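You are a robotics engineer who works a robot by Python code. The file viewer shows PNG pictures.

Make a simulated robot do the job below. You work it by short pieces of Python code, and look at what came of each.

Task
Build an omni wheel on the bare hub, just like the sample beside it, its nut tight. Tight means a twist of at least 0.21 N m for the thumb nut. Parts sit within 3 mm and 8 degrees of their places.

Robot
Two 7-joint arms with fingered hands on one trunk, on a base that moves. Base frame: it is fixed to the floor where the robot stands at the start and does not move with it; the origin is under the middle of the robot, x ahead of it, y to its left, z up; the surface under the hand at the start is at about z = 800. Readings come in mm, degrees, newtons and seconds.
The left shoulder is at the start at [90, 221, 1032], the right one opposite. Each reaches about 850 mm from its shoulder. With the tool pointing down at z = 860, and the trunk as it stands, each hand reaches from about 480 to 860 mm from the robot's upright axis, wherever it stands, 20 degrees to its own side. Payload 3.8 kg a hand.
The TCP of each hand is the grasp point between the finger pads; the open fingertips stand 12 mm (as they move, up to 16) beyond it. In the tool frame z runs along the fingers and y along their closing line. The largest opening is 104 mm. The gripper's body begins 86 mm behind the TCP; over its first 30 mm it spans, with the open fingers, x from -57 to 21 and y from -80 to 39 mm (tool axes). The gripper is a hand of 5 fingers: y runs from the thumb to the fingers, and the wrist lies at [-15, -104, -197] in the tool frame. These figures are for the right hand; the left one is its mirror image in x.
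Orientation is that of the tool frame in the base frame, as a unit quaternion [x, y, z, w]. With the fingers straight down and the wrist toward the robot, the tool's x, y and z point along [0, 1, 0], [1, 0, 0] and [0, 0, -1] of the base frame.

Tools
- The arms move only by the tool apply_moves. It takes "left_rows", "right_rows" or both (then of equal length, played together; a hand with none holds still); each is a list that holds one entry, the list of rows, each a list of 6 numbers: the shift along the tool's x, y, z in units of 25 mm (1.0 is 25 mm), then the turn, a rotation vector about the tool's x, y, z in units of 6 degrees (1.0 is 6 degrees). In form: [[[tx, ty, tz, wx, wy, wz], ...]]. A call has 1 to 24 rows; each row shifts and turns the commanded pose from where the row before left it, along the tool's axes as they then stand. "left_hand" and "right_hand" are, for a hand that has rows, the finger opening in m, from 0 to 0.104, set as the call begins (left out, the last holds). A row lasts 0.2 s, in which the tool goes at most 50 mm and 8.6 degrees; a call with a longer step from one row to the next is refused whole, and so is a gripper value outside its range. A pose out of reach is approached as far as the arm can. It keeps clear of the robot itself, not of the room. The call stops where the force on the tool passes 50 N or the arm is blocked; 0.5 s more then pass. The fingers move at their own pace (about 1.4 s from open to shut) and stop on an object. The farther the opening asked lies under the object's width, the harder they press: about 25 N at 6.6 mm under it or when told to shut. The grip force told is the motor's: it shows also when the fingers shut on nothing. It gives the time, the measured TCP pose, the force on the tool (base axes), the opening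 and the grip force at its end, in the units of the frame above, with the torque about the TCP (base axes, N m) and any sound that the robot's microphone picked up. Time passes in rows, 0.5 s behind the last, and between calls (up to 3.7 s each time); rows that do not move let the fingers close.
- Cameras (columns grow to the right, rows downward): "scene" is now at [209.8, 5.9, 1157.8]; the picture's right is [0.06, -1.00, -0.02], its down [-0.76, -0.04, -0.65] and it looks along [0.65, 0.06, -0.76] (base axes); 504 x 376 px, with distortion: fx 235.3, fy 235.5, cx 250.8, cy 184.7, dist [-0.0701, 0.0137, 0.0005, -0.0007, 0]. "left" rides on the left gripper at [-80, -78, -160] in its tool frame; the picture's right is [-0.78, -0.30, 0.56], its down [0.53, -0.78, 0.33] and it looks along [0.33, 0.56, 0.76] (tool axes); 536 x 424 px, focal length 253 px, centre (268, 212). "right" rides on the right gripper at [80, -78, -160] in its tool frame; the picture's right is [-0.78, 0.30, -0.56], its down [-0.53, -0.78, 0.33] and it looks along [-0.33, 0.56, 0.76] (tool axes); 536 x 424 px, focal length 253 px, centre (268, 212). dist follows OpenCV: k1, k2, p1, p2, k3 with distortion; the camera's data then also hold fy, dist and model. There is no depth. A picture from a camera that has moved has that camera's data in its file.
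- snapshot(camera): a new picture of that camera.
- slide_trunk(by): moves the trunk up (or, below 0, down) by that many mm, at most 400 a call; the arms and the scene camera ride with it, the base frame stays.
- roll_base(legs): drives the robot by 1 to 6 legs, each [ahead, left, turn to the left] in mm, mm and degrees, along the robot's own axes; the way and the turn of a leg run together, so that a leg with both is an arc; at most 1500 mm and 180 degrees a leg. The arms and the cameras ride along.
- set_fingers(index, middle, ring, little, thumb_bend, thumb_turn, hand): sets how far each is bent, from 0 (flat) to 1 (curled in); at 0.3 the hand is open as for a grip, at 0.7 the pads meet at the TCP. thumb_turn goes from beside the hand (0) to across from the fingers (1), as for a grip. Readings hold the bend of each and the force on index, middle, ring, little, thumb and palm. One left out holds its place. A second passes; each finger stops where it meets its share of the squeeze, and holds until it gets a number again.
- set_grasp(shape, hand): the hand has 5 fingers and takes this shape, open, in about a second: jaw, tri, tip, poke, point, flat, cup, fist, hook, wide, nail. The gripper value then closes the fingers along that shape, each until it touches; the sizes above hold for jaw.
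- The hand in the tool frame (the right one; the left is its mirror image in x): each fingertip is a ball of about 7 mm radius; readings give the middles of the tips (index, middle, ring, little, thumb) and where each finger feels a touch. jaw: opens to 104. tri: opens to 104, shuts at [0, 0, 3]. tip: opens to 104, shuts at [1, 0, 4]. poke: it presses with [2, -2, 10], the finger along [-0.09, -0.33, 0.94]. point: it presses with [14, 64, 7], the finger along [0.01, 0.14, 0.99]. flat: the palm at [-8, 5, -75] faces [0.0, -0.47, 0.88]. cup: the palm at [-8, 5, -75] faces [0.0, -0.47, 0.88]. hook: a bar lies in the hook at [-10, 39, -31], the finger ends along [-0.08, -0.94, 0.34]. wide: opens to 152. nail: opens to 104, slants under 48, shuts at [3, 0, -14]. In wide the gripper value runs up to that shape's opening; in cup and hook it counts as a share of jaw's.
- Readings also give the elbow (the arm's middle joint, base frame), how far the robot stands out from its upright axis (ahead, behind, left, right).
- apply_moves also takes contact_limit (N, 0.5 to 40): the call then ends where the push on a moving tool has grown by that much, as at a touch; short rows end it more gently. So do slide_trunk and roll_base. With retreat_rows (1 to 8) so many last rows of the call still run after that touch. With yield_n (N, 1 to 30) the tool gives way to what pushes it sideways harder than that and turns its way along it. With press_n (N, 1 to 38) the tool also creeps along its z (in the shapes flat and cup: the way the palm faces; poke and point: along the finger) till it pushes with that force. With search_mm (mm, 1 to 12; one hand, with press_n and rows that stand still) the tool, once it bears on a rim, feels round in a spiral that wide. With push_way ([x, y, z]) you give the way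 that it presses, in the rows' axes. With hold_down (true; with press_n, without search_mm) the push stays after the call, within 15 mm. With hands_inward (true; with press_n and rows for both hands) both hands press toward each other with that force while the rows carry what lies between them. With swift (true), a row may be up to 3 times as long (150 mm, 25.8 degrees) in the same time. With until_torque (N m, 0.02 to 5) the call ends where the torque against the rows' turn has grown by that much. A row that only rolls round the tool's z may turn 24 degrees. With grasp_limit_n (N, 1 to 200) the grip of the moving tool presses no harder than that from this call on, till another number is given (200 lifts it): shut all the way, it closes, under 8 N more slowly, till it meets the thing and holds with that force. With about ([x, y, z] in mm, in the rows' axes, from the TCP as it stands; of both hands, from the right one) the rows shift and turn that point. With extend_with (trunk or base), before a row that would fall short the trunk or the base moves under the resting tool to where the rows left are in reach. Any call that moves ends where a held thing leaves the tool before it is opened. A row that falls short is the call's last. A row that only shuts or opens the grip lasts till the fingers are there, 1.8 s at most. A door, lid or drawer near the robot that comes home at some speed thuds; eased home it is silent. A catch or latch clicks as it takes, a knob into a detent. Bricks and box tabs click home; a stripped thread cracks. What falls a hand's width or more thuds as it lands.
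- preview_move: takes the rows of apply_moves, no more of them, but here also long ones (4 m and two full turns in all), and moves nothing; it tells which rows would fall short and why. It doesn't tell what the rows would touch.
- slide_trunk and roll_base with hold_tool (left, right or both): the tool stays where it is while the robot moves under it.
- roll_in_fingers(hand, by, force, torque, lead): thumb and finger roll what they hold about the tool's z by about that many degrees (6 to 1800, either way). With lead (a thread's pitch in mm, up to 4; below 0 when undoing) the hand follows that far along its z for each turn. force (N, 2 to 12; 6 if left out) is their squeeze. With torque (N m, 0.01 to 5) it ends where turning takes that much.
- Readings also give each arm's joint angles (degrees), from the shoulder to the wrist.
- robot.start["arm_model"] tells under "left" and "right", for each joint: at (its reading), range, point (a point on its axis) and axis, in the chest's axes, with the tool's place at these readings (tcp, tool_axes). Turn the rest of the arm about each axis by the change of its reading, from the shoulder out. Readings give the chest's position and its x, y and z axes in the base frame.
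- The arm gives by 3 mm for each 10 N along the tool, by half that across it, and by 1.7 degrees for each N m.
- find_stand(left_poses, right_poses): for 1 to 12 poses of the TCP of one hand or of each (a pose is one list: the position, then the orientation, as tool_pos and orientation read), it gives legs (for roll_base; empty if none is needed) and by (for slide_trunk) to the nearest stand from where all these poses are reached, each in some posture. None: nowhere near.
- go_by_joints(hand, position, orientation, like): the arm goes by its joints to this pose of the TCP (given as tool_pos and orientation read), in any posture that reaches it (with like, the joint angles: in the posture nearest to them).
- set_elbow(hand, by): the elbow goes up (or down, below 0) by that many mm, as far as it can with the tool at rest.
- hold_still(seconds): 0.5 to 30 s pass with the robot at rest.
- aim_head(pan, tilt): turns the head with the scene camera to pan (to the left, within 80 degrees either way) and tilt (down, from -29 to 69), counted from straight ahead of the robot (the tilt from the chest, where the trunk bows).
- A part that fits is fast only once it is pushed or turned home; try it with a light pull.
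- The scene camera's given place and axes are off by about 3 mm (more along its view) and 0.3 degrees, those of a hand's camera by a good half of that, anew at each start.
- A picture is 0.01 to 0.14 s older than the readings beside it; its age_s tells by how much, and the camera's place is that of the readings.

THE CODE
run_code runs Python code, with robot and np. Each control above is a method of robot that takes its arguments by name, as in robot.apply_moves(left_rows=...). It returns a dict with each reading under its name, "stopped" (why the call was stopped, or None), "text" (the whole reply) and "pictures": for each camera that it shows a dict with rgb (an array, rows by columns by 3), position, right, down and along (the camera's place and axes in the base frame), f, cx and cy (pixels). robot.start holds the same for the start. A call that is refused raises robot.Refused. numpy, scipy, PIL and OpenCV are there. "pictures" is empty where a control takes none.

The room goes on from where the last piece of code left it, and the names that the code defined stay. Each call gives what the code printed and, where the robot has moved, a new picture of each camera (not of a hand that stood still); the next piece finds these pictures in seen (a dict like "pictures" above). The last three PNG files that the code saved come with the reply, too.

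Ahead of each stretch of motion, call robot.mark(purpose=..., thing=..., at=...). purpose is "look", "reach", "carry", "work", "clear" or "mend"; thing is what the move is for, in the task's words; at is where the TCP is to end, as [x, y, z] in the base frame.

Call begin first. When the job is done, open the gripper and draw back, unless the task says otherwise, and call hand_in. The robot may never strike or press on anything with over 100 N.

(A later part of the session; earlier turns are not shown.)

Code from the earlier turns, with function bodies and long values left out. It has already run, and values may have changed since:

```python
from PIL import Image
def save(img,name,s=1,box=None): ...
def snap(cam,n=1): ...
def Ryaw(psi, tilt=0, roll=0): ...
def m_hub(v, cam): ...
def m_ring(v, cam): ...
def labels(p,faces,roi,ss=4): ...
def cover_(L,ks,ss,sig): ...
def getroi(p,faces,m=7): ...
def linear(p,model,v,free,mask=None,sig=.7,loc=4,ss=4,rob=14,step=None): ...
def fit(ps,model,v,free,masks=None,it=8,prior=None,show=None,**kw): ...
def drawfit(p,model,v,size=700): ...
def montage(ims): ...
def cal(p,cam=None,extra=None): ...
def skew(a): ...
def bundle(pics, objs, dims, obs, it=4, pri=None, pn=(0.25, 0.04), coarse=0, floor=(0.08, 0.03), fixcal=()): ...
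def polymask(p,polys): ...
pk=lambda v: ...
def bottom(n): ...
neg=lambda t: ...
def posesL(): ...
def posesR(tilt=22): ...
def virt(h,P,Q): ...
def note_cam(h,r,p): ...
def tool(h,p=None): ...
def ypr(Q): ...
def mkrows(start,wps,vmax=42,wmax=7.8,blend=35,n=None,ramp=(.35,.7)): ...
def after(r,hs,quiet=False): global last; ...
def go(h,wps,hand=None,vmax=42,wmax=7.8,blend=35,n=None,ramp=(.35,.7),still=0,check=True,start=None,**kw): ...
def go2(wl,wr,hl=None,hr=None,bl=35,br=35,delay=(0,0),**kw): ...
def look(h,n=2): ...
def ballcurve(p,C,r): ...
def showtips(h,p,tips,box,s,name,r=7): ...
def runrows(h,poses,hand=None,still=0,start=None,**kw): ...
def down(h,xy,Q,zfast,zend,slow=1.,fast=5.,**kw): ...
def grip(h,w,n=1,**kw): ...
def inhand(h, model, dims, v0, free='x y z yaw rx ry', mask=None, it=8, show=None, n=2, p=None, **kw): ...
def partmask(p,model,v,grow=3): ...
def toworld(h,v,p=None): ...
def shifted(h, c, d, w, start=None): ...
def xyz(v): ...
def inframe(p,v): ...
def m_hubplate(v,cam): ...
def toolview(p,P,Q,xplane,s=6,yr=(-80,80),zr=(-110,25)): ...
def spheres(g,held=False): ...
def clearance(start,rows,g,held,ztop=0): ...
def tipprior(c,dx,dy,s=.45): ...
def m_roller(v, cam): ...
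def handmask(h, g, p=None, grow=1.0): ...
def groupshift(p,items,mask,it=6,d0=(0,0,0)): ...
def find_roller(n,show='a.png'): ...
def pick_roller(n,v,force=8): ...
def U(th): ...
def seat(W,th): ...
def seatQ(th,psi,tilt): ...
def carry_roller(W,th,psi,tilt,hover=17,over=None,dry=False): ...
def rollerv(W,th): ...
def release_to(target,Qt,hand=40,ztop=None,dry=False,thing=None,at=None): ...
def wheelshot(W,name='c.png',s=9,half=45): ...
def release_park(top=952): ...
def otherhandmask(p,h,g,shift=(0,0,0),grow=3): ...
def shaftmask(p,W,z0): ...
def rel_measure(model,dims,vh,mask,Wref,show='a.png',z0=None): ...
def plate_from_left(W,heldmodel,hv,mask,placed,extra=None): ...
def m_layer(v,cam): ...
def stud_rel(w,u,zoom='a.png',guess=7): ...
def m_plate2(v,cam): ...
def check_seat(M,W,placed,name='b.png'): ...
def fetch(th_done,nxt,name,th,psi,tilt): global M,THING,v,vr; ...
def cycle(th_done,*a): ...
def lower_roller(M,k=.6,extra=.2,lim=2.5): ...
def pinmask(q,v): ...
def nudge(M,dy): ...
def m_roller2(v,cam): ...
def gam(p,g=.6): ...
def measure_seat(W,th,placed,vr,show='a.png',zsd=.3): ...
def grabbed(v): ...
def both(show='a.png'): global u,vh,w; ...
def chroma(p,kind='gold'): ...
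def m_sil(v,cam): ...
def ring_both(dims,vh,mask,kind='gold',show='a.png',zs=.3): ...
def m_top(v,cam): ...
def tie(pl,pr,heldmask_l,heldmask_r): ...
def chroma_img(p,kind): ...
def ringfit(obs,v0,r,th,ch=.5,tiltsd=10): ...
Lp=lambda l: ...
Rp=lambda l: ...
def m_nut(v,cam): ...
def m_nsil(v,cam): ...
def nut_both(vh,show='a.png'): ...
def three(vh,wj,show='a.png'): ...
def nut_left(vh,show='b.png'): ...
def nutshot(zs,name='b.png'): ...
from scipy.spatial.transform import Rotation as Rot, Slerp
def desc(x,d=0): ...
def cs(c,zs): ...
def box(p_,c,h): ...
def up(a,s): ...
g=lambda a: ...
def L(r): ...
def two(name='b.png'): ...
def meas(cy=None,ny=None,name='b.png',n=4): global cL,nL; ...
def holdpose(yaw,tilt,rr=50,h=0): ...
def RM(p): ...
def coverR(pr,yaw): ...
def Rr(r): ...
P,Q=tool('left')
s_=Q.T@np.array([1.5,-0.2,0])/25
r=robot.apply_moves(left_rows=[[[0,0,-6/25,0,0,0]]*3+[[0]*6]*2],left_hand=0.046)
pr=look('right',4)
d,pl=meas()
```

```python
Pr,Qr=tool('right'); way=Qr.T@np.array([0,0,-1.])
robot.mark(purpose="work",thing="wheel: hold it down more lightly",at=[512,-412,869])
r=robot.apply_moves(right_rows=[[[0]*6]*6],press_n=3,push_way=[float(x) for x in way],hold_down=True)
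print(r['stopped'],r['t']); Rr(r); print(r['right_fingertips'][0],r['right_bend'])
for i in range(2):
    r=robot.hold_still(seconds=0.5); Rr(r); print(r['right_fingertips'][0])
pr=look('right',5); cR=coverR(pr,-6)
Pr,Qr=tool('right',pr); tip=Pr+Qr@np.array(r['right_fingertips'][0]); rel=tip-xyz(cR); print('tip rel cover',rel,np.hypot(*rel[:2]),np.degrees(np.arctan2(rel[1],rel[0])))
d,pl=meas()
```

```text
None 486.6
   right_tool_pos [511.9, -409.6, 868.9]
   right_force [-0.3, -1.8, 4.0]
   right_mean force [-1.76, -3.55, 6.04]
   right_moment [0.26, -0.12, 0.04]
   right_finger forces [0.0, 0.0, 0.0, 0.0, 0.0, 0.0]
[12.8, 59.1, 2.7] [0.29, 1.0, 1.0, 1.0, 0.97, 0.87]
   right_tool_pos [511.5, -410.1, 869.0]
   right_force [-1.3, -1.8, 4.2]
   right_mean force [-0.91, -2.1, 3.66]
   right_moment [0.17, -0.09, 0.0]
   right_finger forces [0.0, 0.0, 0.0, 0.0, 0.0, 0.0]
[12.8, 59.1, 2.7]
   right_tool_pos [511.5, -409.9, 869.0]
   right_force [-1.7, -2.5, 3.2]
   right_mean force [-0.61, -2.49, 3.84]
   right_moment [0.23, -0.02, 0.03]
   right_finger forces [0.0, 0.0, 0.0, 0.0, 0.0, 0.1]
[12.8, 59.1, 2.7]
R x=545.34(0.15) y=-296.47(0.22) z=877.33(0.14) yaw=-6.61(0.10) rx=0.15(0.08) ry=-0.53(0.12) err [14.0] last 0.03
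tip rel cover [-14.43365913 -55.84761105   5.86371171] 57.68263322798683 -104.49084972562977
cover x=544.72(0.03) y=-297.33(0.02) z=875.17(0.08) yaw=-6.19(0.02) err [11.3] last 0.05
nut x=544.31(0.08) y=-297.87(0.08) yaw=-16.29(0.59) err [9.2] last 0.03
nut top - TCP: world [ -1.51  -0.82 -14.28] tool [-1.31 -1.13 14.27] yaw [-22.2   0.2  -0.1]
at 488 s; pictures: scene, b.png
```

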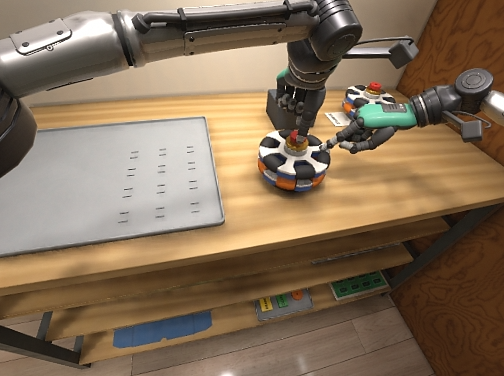

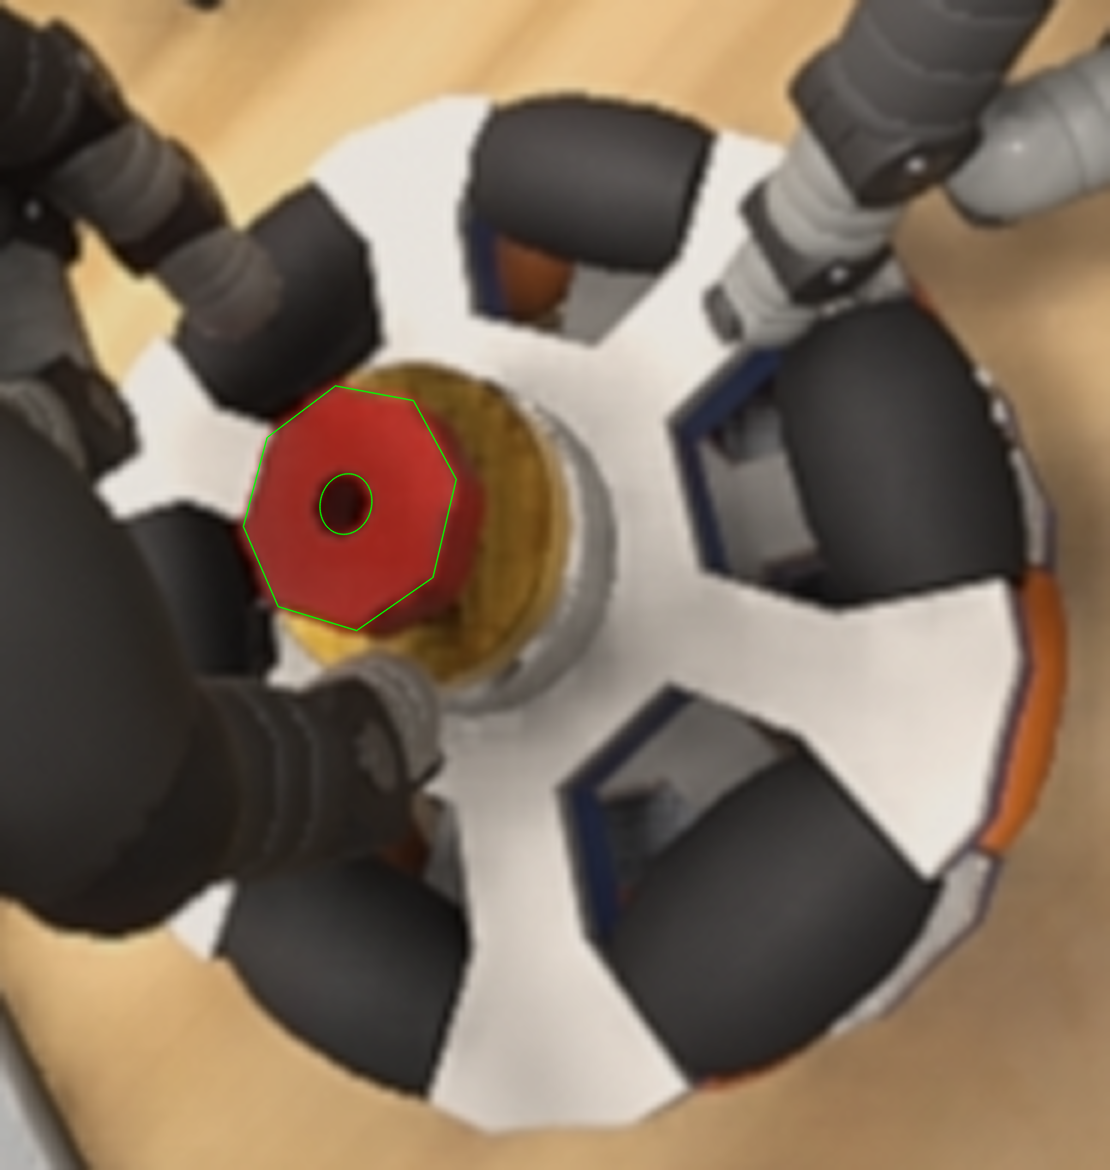

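```python
P,Q=tool('left')
Pt=P+np.array([-1.2,-0.7,-14.5-4.3]); Qt=Ryaw(-17,0)
sl=Slerp([0,1],Rot.from_matrix(np.array([Q,Qt]))); D=Pt-P
wps=[(P+D*np.array([a,a,b]),sl(a).as_matrix()) for a,b in ((.5,.2),(1,.5),(1,.8),(1,1))]
robot.mark(purpose="mend",thing="thumb nut: new, deeper grip",at=[544,-297.5,909])
r=runrows('left',wps,start=(P,Q),hand=42,contact_limit=6); print(r['stopped'])
d,pl=meas()
```

```text
left t 489.0 P [ 544.4 -298.2  908.4] ypr [-16.73   0.11   0.08] F [0.0, 0.7, 0.1] gap 41.9 grip 0.1 q [119, -9, -92, 69, 69, -76, 69]
  + {'right_still pressing with': 3, "left joints allow a turn about the tool's z of": [90.0, -30.0]}
None
cover x=544.86(0.03) y=-296.65(0.03) z=875.84(0.08) yaw=-6.25(0.02) err [11.2] last 0.02
nut x=544.26(0.09) y=-297.49(0.11) yaw=-20.16(0.52) err [9.6] last 0.37
nut top - TCP: world [-0.13  0.72  4.08] tool [ 0.66 -0.32 -4.08] yaw [-16.7   0.1   0.1]
at 489 s; pictures: scene, left, b.png
```

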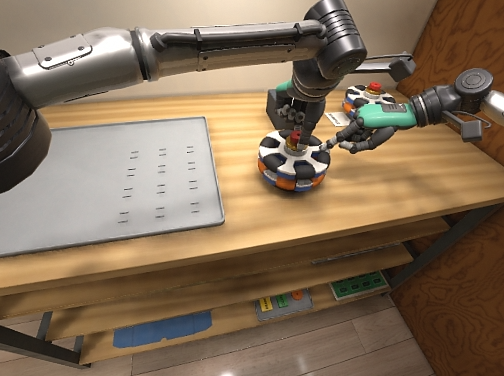

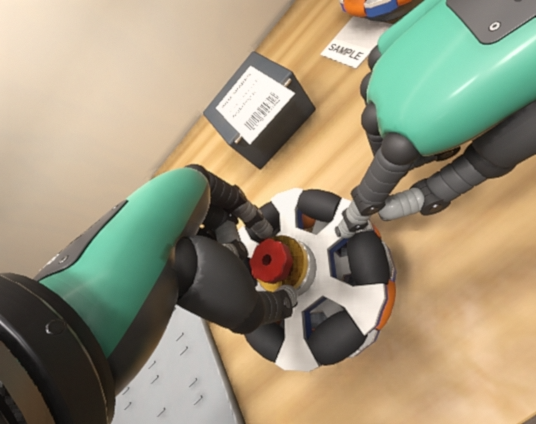

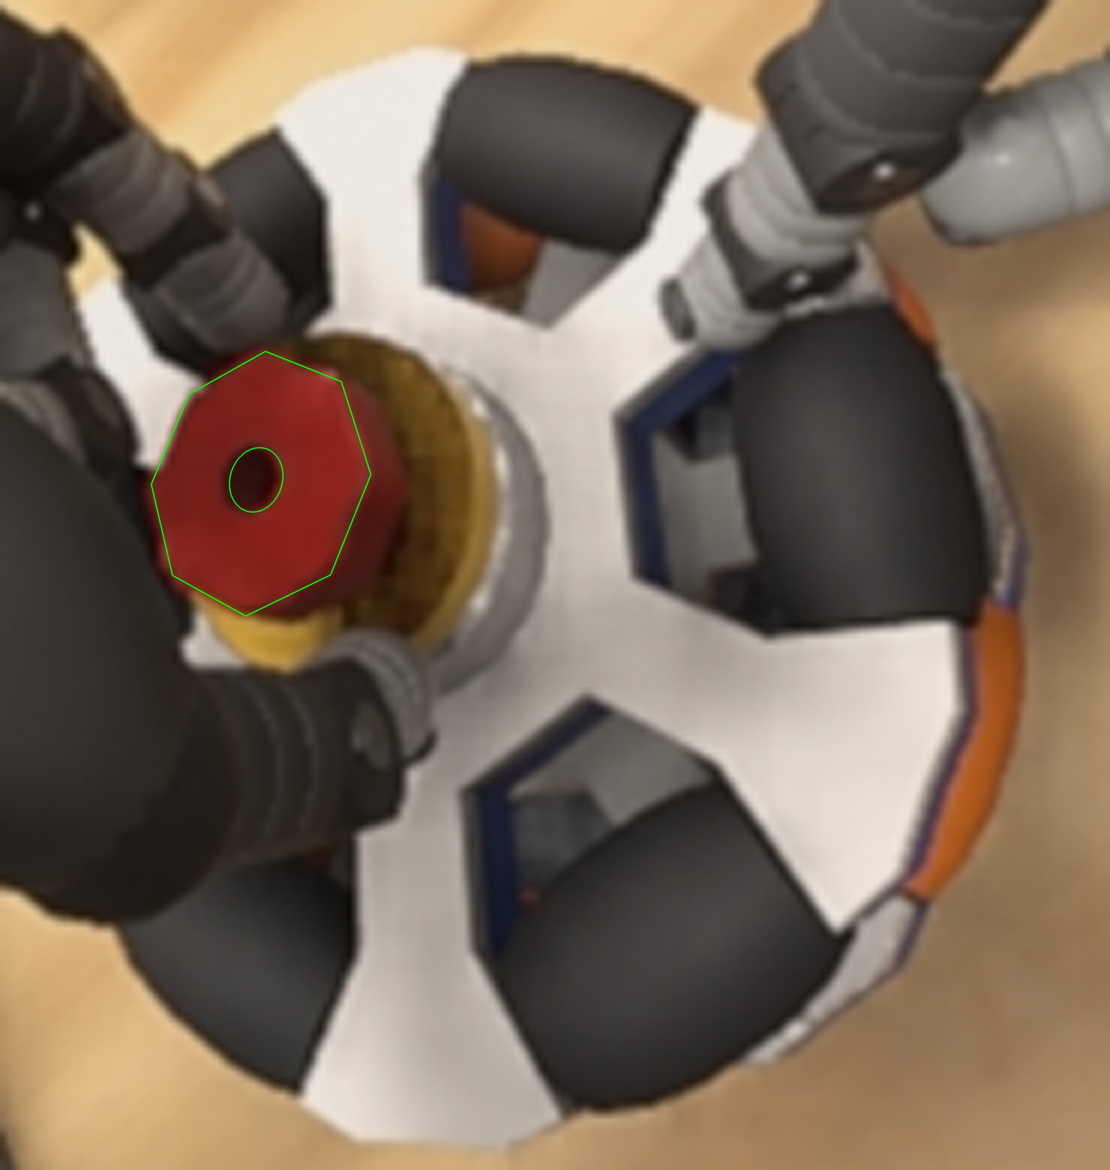

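```python
robot.mark(purpose="reach",thing="thumb nut: close gently",at=[544,-297.5,909])
r=robot.apply_moves(left_rows=[[[0]*6]*5],left_hand=0.012,grasp_limit_n=5); L(r); Rr(r)
r=robot.hold_still(seconds=0.5); L(r); Rr(r)
def two(name='b.png'):
    pr=look('right',3); pl=look('left',3)
    Image.fromarray(np.hstack([up(pl['rgb'][205:315,230:320],8),up(pr['rgb'][80:190,235:335],8)])).save(name); return pl,pr
two();
```

```text
t 490.8 stopped None
   left_tool_pos [544.5, -298.0, 915.6]
   left_orientation [0.803, 0.597, 0.002, 0.003]
   left_force [1.5, 2.1, 11.8]
   left_mean force [0.94, 1.77, 7.59]
   left_moment [-0.01, -0.04, 0.03]
   left_finger_gap 20.5
   left_grasp_force 4.6
   left_bend [0.62, 0.99, 1.0, 1.0, 0.62, 1.0]
   left_finger forces [2.9, 0.0, 0.0, 0.0, 3.2, 0.1]
   left_fingertips [[-1.4, 16.8, 4.3], [7.9, -1.9, -56.1], [25.3, -6.1, -64.1], [37.0, -4.9, -69.7], [-0.1, -19.3, 3.6]]
   left_touch [[-1.3, 14.2, 3.9], None, None, None, [0.5, -16.6, 3.1]]
   right_tool_pos [511.8, -408.6, 869.3]
   right_force [0.2, -2.5, 1.5]
   right_mean force [-0.94, -1.71, 2.88]
   right_moment [0.14, -0.03, 0.01]
   right_finger forces [0.0, 0.0, 0.0, 0.0, 0.0, 0.0]
t 491.3 stopped None
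   left_tool_pos [544.6, -297.7, 915.7]
   left_orientation [0.803, 0.597, 0.002, 0.003]
   left_force [1.6, 2.6, 12.8]
   left_mean force [1.11, 2.92, 12.21]
   left_moment [0.04, 0.03, 0.02]
   left_finger_gap 20.6
   left_grasp_force 5.2
   left_bend [0.62, 0.99, 1.0, 1.0, 0.62, 1.0]
   left_finger forces [0.0, 0.0, 0.0, 0.1, 0.1, 0.0]
   left_fingertips [[-1.4, 16.8, 4.3], [8.1, -1.9, -55.1], [25.1, -4.5, -64.5], [37.0, -4.9, -69.7], [-0.1, -19.3, 3.6]]
   right_tool_pos [511.9, -408.5, 869.4]
   right_force [-1.1, -1.4, 1.9]
   right_mean force [-0.35, -1.22, 2.49]
   right_moment [0.17, -0.04, 0.0]
   right_finger forces [0.0, 0.0, 0.1, 0.1, 0.0, 0.0]
at 491 s; pictures: scene, left, b.png
```

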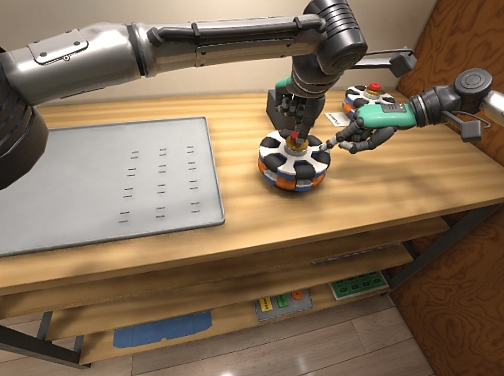

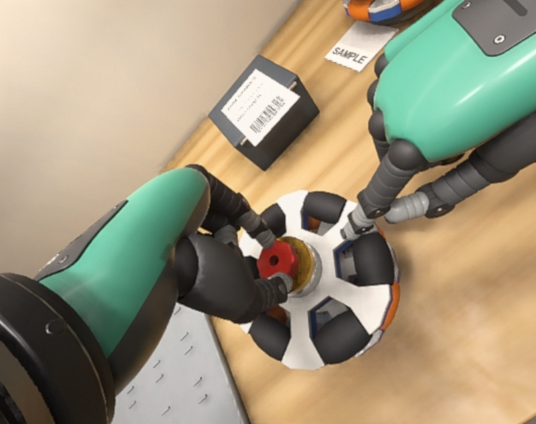

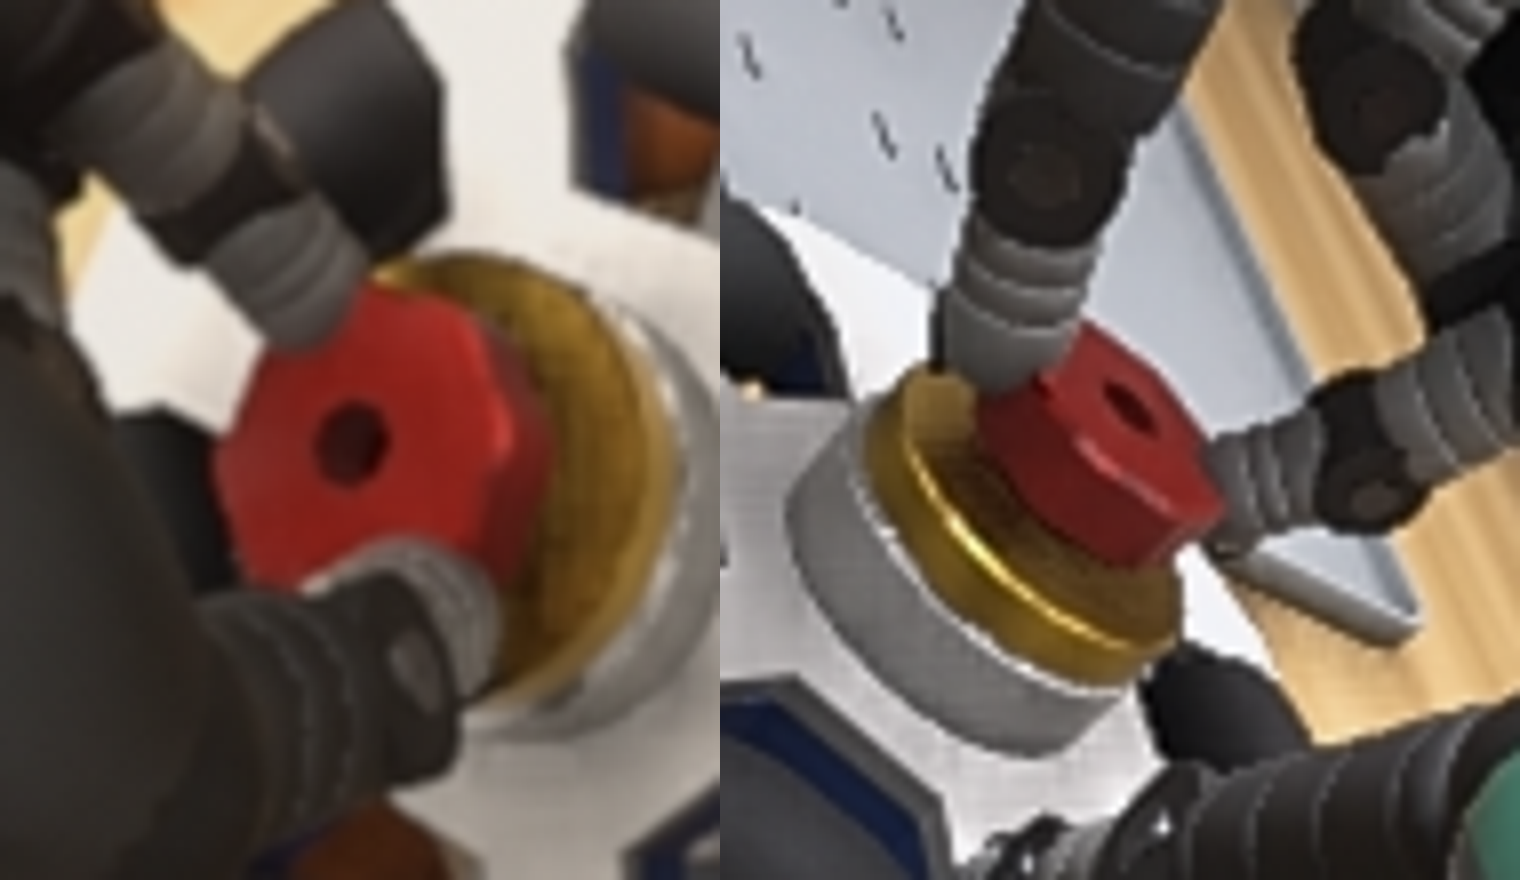

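```python
Pr,Qr=tool('right'); s_=Qr.T@np.array([-2,-3,8.])/25
robot.mark(purpose="clear",thing="wheel: lift the right finger, it slides on the cover",at=[507,-415,885])
r=robot.apply_moves(right_rows=[[[float(s_[0]),float(s_[1]),float(s_[2]),0,0,0]]*2]); Rr(r)
def S(r): print(r['t'],'z',r['left_tool_pos'][2],'F',r['left_force'],r.get('left_mean force'),'M',r['left_moment'],'gap',r['left_finger_gap'],r['left_grasp_force'],'ff',r['left_finger forces'][0],r['left_finger forces'][4],'tips',r['left_fingertips'][0],r['left_fingertips'][4],'touch',r.get('left_touch'))
S(r)
for i in range(3):
    r=robot.hold_still(seconds=0.5); S(r)
Rr(r); print(r['right_fingertips'])
two();
```

```text
right_tool_pos [508.2, -416.6, 883.6]
   right_force [-0.1, 0.3, 0.0]
   right_moment [0.04, -0.01, -0.02]
   right_finger forces [0.0, 0.0, 0.1, 0.0, 0.1, 0.0]
492.1 z 912.0 F [-0.6, 1.4, 5.8] None M [0.02, 0.02, 0.02] gap 20.4 5.4 ff 5.9 6.0 tips [-0.4, 16.3, 3.8] [1.1, -18.4, 2.8] touch [[0.3, 14.2, 3.5], None, None, None, [0.9, -14.5, 3.8]]
492.6 z 912.0 F [0.2, 0.7, 6.1] [0.31, 0.95, 5.89] M [0.02, 0.01, 0.0] gap 20.4 4.6 ff 6.0 6.0 tips [-0.4, 16.3, 3.8] [1.1, -18.4, 2.8] touch [[0.1, 14.0, 4.3], None, None, None, [0.9, -15.1, 2.8]]
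493.1 z 912.0 F [0.0, 1.3, 5.9] [0.46, 1.37, 6.29] M [-0.02, -0.02, 0.0] gap 20.4 5.3 ff 6.0 6.0 tips [-0.4, 16.3, 3.8] [1.1, -18.4, 2.8] touch [[-0.5, 14.3, 4.5], None, None, None, [0.3, -14.6, 2.9]]
493.6 z 912.0 F [1.2, 1.8, 6.0] [-0.12, 0.87, 6.49] M [0.02, -0.04, 0.0] gap 20.4 4.4 ff 6.0 6.0 tips [-0.4, 16.3, 3.8] [1.1, -18.4, 2.8] touch [[0.9, 13.5, 4.2], None, None, None, [1.4, -14.4, 3.1]]
   right_tool_pos [508.2, -416.6, 883.2]
   right_force [-0.4, 0.8, -0.1]
   right_mean force [-0.18, -0.03, -0.14]
   right_moment [0.01, -0.02, 0.0]
   right_finger forces [0.0, 0.0, 0.1, 0.1, 0.1, 0.1]
[[12.8, 59.1, 2.7], [-10.1, -6.9, -56.7], [-24.6, -10.8, -62.2], [-36.9, -9.9, -66.2], [17.0, 29.6, -26.7]]
at 494 s; pictures: scene, right, left, b.png
```

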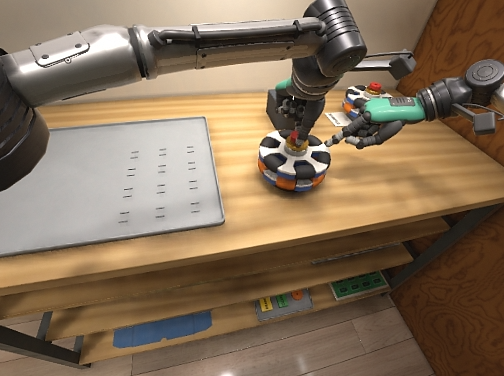

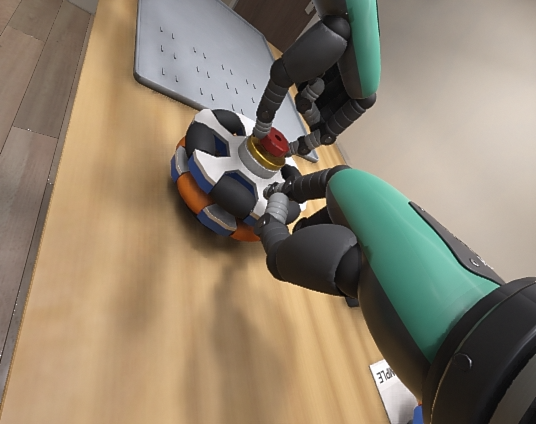

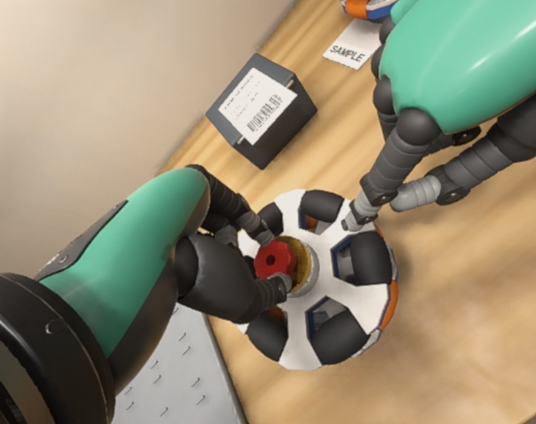

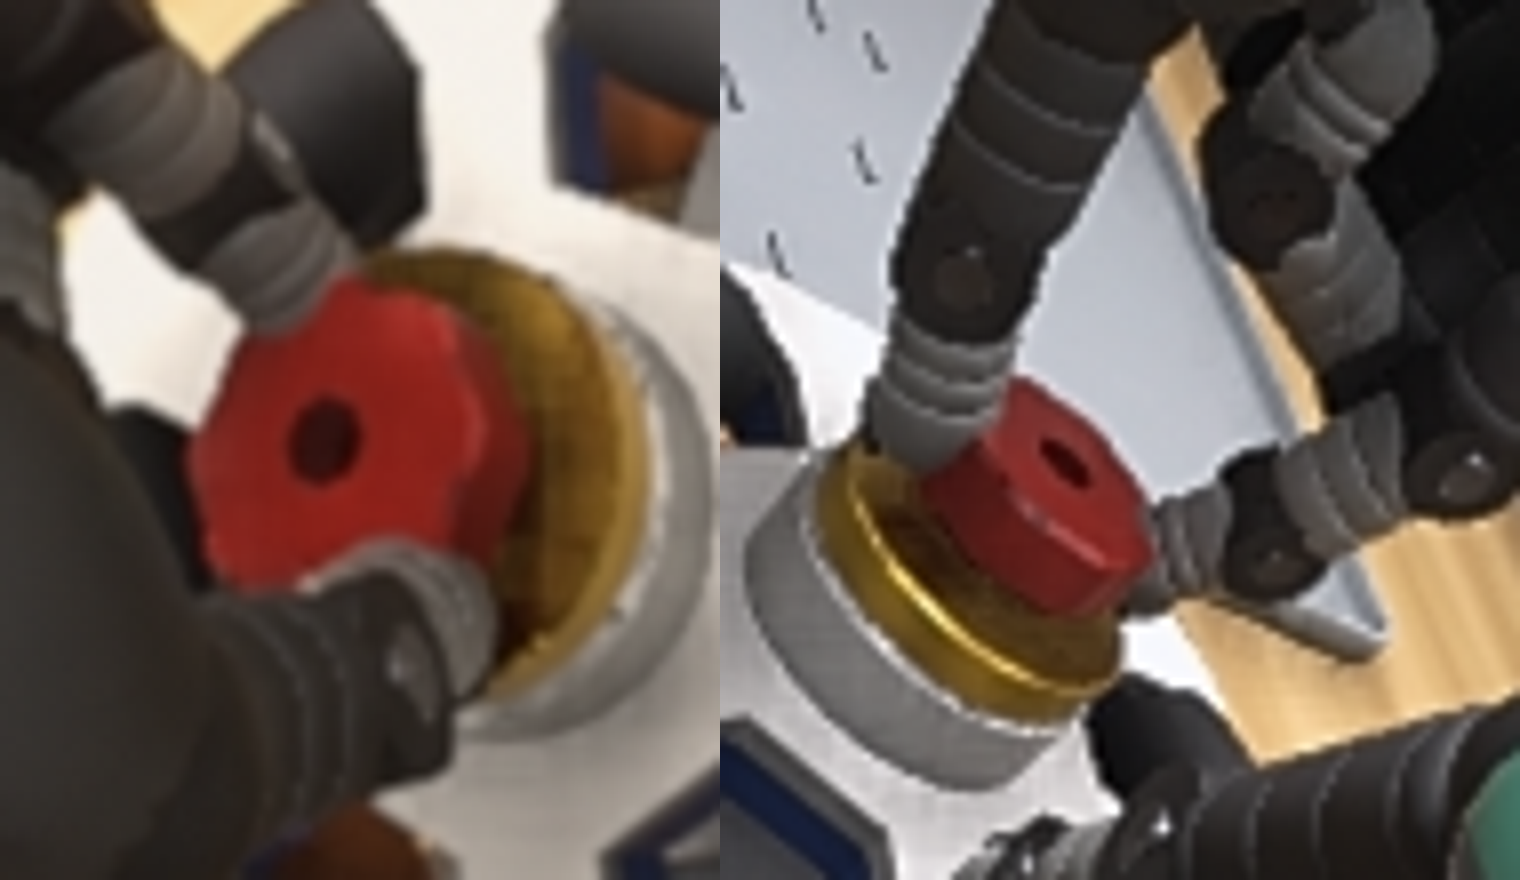

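```python
robot.mark(purpose="work",thing="thumb nut: squeeze and push down so the hub holds on the table",at=[544,-297.5,911])
r=robot.apply_moves(left_rows=[[[0]*6]*4],left_hand=0.006,grasp_limit_n=15,press_n=10); print(r['stopped']); S(r)
r=robot.hold_still(seconds=0.5); S(r)
d,pl=meas(n=2)
```

```text
None
495.1 z 911.2 F [0.4, 1.9, 10.7] [0.67, 2.34, 9.47] M [0.01, -0.02, 0.07] gap 19.9 15.3 ff 15.1 15.7 tips [-0.5, 15.6, 3.4] [0.3, -16.7, 2.7] touch [[-0.6, 15.3, 4.1], None, None, None, [0.5, -14.1, 3.3]]
495.6 z 911.3 F [0.2, 2.6, 10.9] [-0.11, 2.5, 11.22] M [-0.02, 0.0, 0.02] gap 19.9 14.7 ff 15.1 15.7 tips [-0.5, 15.6, 3.4] [0.3, -16.7, 2.7] touch [[-0.7, 15.3, 2.8], None, None, None, [0.6, -15.0, 3.3]]
cover x=544.13(0.03) y=-296.56(0.02) z=876.25(0.07) yaw=-6.27(0.02) err [11.3] last 0.10
nut x=543.27(0.10) y=-297.27(0.10) yaw=-18.40(0.65) err [10.3] last 0.07
nut top - TCP: world [-1.11 -0.95  2.43] tool [-1.23 -0.77 -2.43] yaw [-16.6   0.4  -0.1]
at 496 s; pictures: scene, b.png
```

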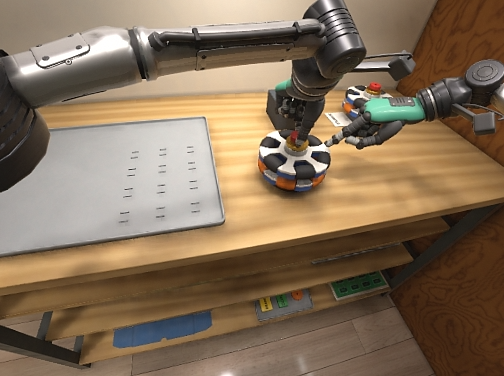

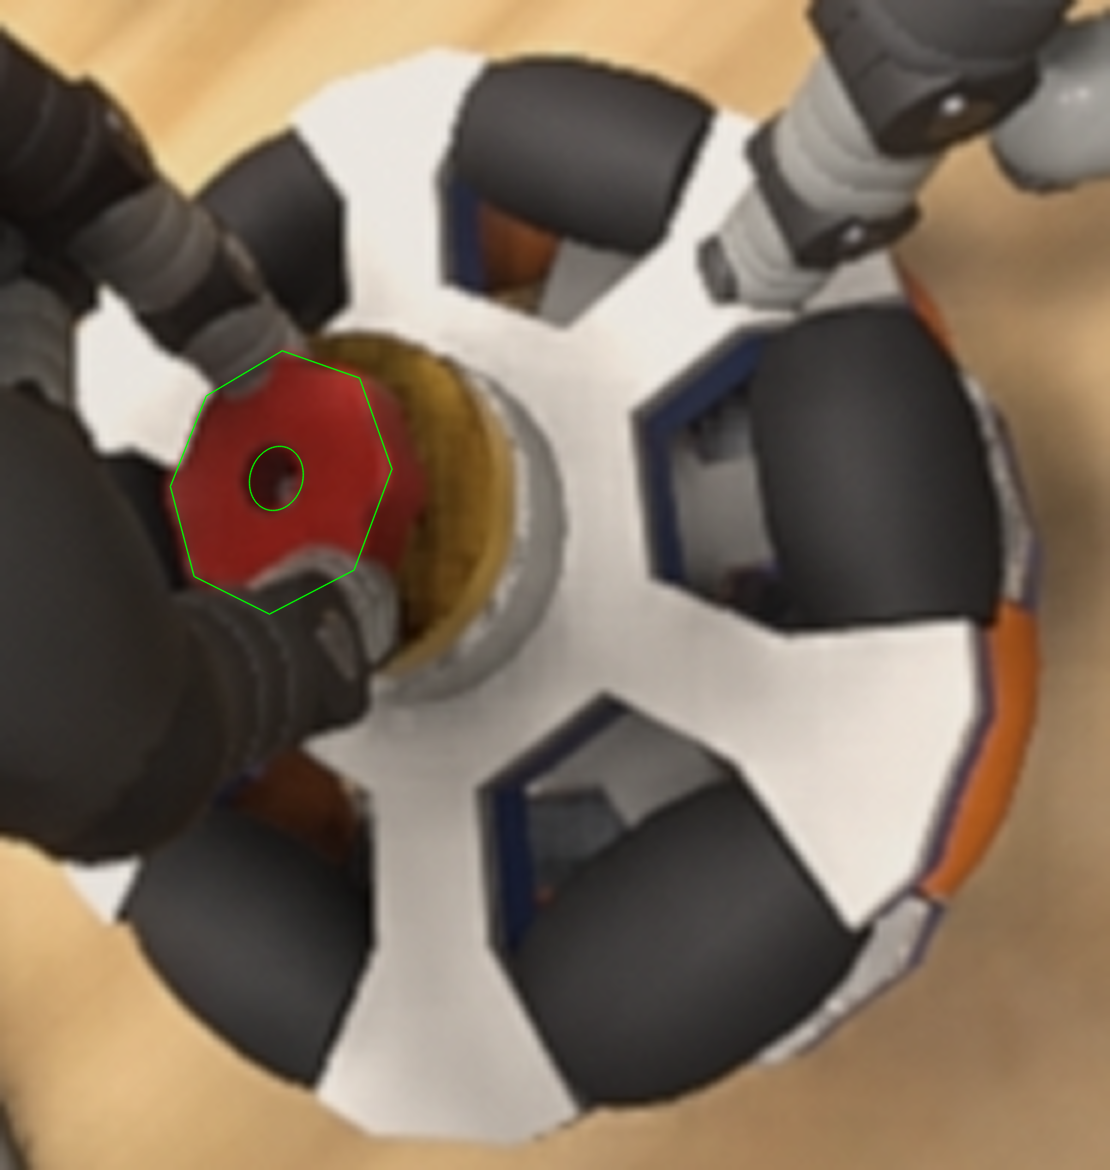

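```python
robot.mark(purpose="work",thing="thumb nut: twist it tight",at=[544,-297.5,911])
r=robot.apply_moves(left_rows=[[[0,0,0,0,0,2.5/6]]*8],about=[-0.8,7.0,0.0],until_torque=0.28,press_n=10); print(r['stopped']); S(r)
r=robot.hold_still(seconds=0.5); S(r)
d,pl=meas(ny=-28,n=2)
```

```text
None
498.1 z 910.1 F [0.9, 1.3, 8.4] None M [0.04, 0.01, 0.3] gap 19.7 15.1 ff 17.5 18.0 tips [0.1, 16.4, 3.9] [-5.6, -16.7, 2.6] touch [[-1.4, 15.6, 3.9], None, None, None, [-3.9, -15.2, 3.0]]
498.7 z 910.0 F [-0.6, 1.5, 9.1] [0.02, 1.12, 9.11] M [0.01, 0.06, 0.3] gap 19.4 14.6 ff 18.0 18.3 tips [0.1, 16.4, 3.9] [-3.6, -16.8, 3.2] touch [[0.4, 15.2, 4.0], None, None, None, [-4.2, -15.3, 2.6]]
cover x=544.00(0.02) y=-297.79(0.02) z=875.58(0.05) yaw=-6.67(0.02) err [10.4] last 0.03
nut x=543.08(0.10) y=-298.03(0.08) yaw=-22.06(0.46) err [11.5] last 0.04
nut top - TCP: world [-2.16 -1.74  2.18] tool [-2.68 -0.69 -2.18] yaw [-36.3   0.2  -0. ]
at 499 s; pictures: scene, left, b.png
```

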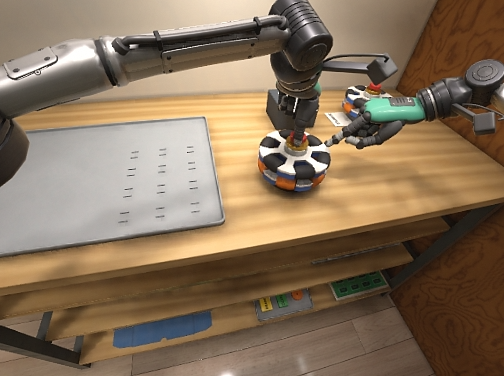

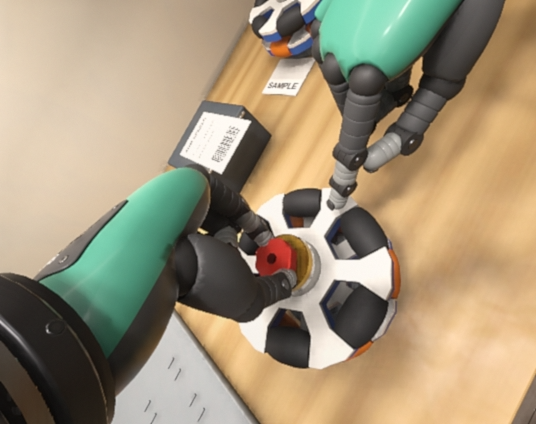

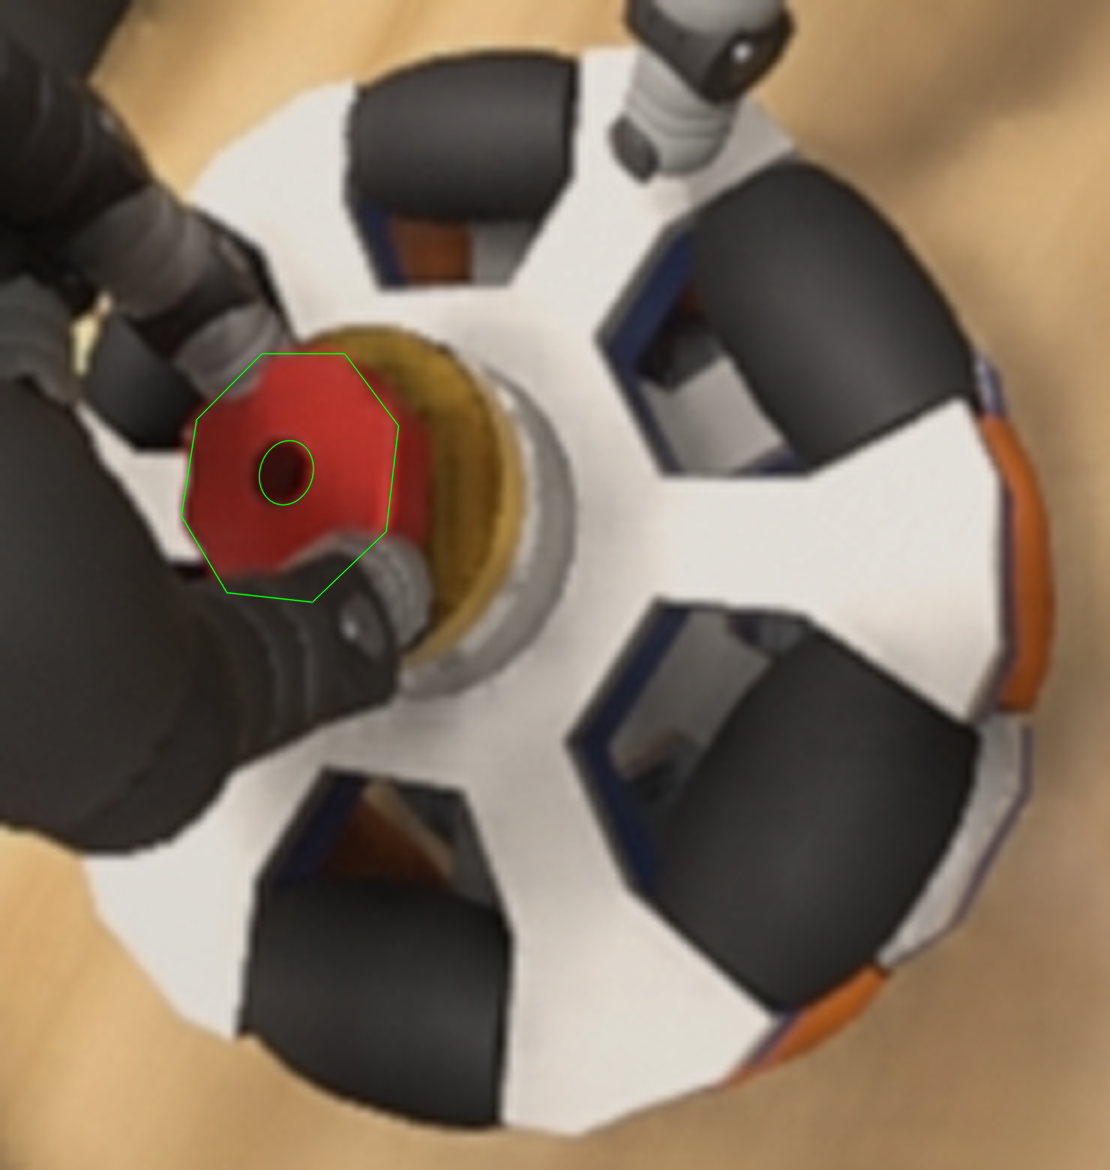

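```python
M=[]
for i in range(3):
    r=robot.hold_still(seconds=0.5); S(r); M.append(r['left_moment'][2])
print('mean twist',np.mean(M)); print([k for k in r if 'sound' in k or 'hear' in k])
d,pl=meas(n=3,name='c.png')
two();
```

```text
499.2 z 909.7 F [-0.3, -0.3, 8.4] [-0.25, 0.86, 8.81] M [0.03, 0.03, 0.32] gap 19.6 15.2 ff 19.1 19.3 tips [0.1, 16.4, 3.9] [-4.0, -16.5, 3.2] touch [[-0.8, 15.5, 4.1], None, None, None, [-3.0, -14.7, 3.3]]
499.7 z 909.7 F [-0.9, 0.2, 8.4] [-0.57, 0.6, 8.3] M [-0.01, -0.03, 0.33] gap 19.6 14.5 ff 19.2 19.2 tips [0.1, 16.4, 3.9] [-4.0, -16.5, 3.2] touch [[-0.4, 14.8, 4.3], None, None, None, [-2.3, -15.0, 3.0]]
500.2 z 909.7 F [0.0, 0.0, 8.7] [-0.06, 0.46, 8.8] M [0.0, 0.03, 0.32] gap 19.6 15.3 ff 19.2 19.2 tips [0.1, 16.4, 3.9] [-4.0, -16.5, 3.2] touch [[0.0, 15.6, 5.1], None, None, None, [-2.0, -15.7, 2.9]]
mean twist 0.3233333333333333
[]
cover x=544.21(0.03) y=-297.65(0.02) z=875.12(0.07) yaw=-7.05(0.02) err [10.9] last 0.02
nut x=543.41(0.10) y=-297.87(0.09) yaw=-23.61(0.66) err [11.7] last 0.35
nut top - TCP: world [-1.47 -1.34  1.98] tool [-1.95 -0.39 -1.98] yaw [-36.3   0.3  -0. ]
at 500 s; pictures: scene, c.png, b.png
```

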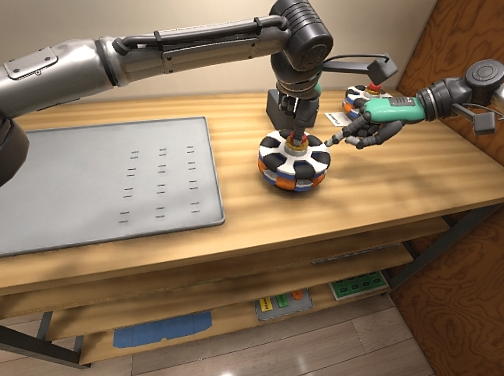

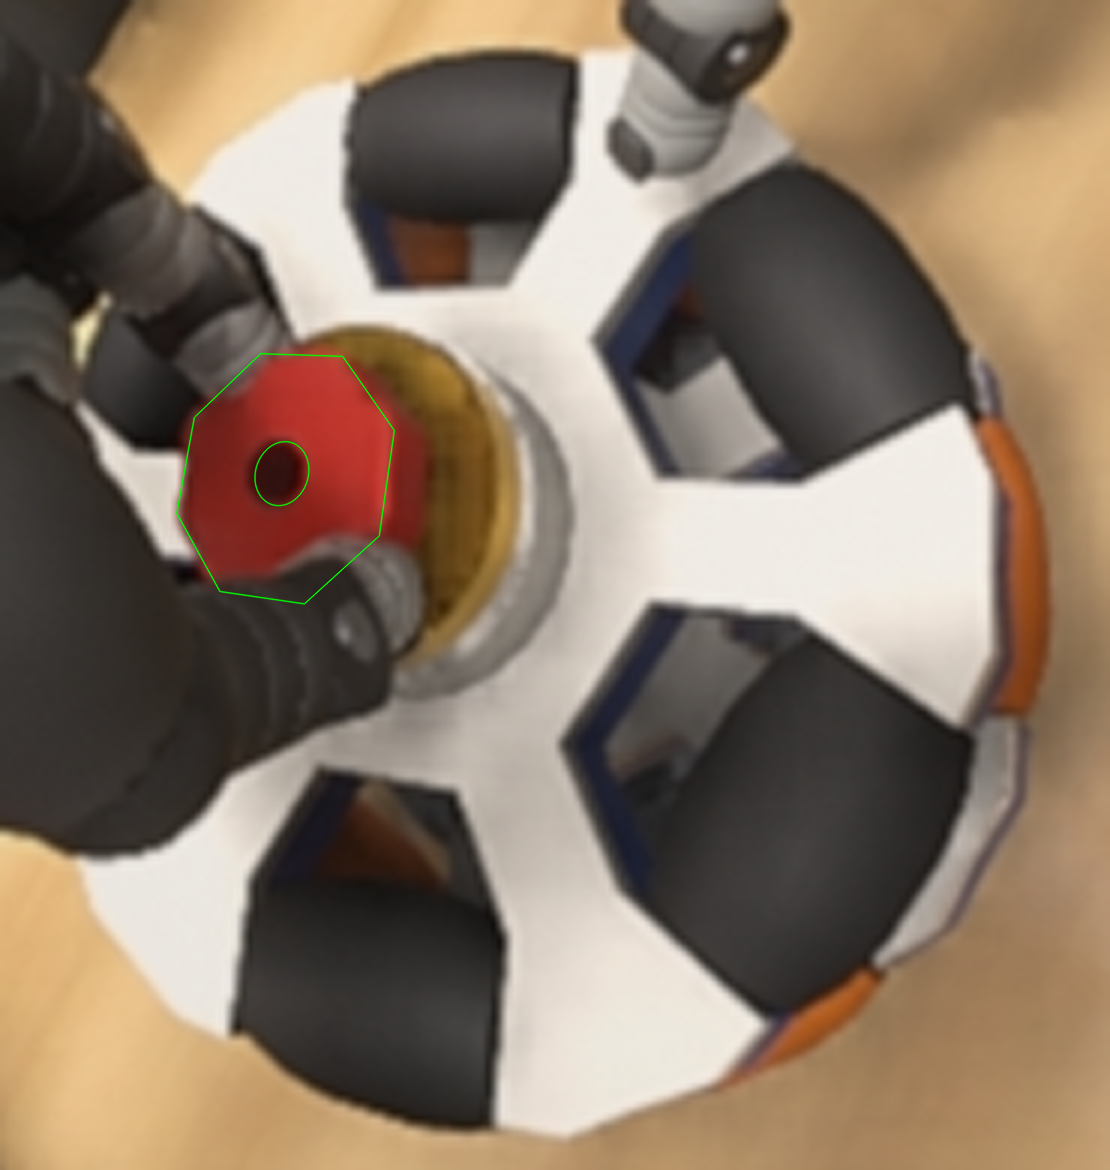

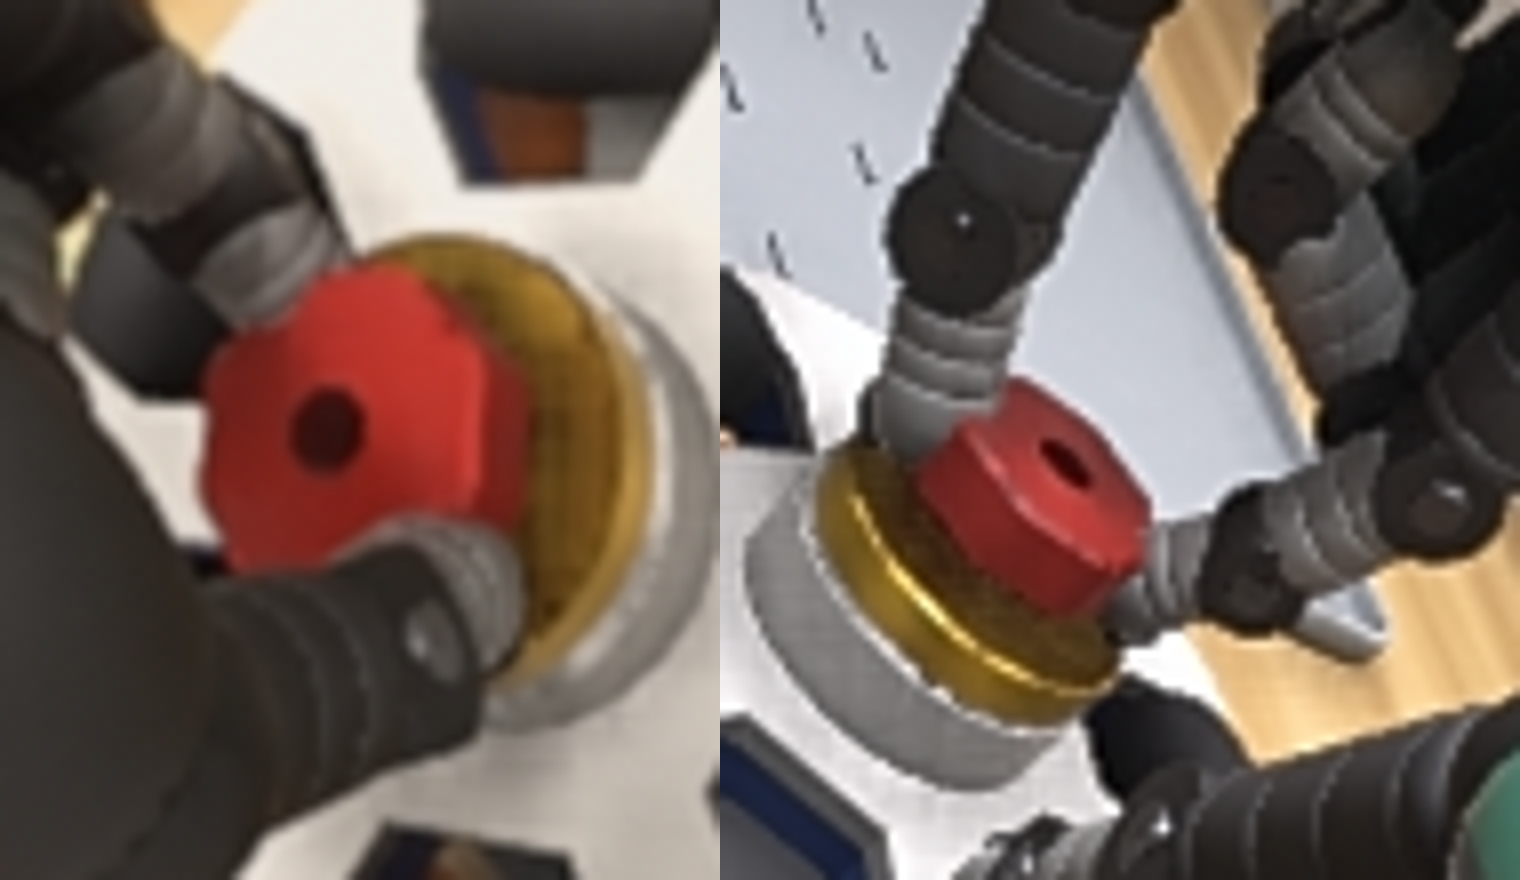

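```python
robot.mark(purpose="clear",thing="thumb nut: let go, both hands draw back from the wheel",at=[510,-220,1000])
P,Q=tool('left'); Pr,Qr=tool('right')
up_=lambda mm:[0.,0.,-mm/25,0.,0.,0.]
st=(P+np.array([0,0,6.]),Q)
rl=[up_(2),up_(2),up_(2)]+mkrows(st,[(P+np.array([0,0,45.]),Q),(np.array([510,-220,1000.]),Ryaw(-36,0))],42,7.8,35,None,(.35,.7))
rr=mkrows((Pr,Qr),[(np.array([519,-481,950.]),Ryaw(30,0))],42,7.8,35,len(rl),(.35,.7))
print(len(rl),len(rr))
a=dict(left_rows=[rl],right_rows=[rr]); pv=robot.preview_move(**a)['text']; print(pv[:60]); assert 'every row is in reach' in pv
r=robot.apply_moves(left_hand=0.06,**a); after(r,['left','right']); print(r['stopped'])
r=robot.set_grasp(shape='jaw',hand='right'); print(r['right_finger_gap'])
pr=look('right',6); pl=look('left',6)
save(pr['rgb'],'a.png',6,(40,30,230,205)); save(pl['rgb'],'c.png',2)
ps=snap('scene',6); save(ps['rgb'],'b.png',7,(245,70,405,205))
```

```text
8 8
every row is in reach
left fingertips at the last pose, as n
left t 502.9 P [ 509.3 -219.4  998. ] ypr [-36.86  -0.34   0.12] F [-0.8, -1.7, 0.1] gap 61.9 grip 0.0 q [123, 12, -81, 89, 79, -77, 48]
right t 502.9 P [ 519.8 -483.2  950.4] ypr [29.85  0.1  -0.18] F [0.1, -0.2, -0.6] gap 0.0 grip 0.0 q [99, 80, -63, 94, 102, -75, -20]
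  + {"left joints allow a turn about the tool's z of": [100.0, -90.0], "right joints allow a turn about the tool's z of": [180.0, -70.0]}
None
96.3
at 504 s; pictures: scene, right, left, a.png, c.png, b.png
```

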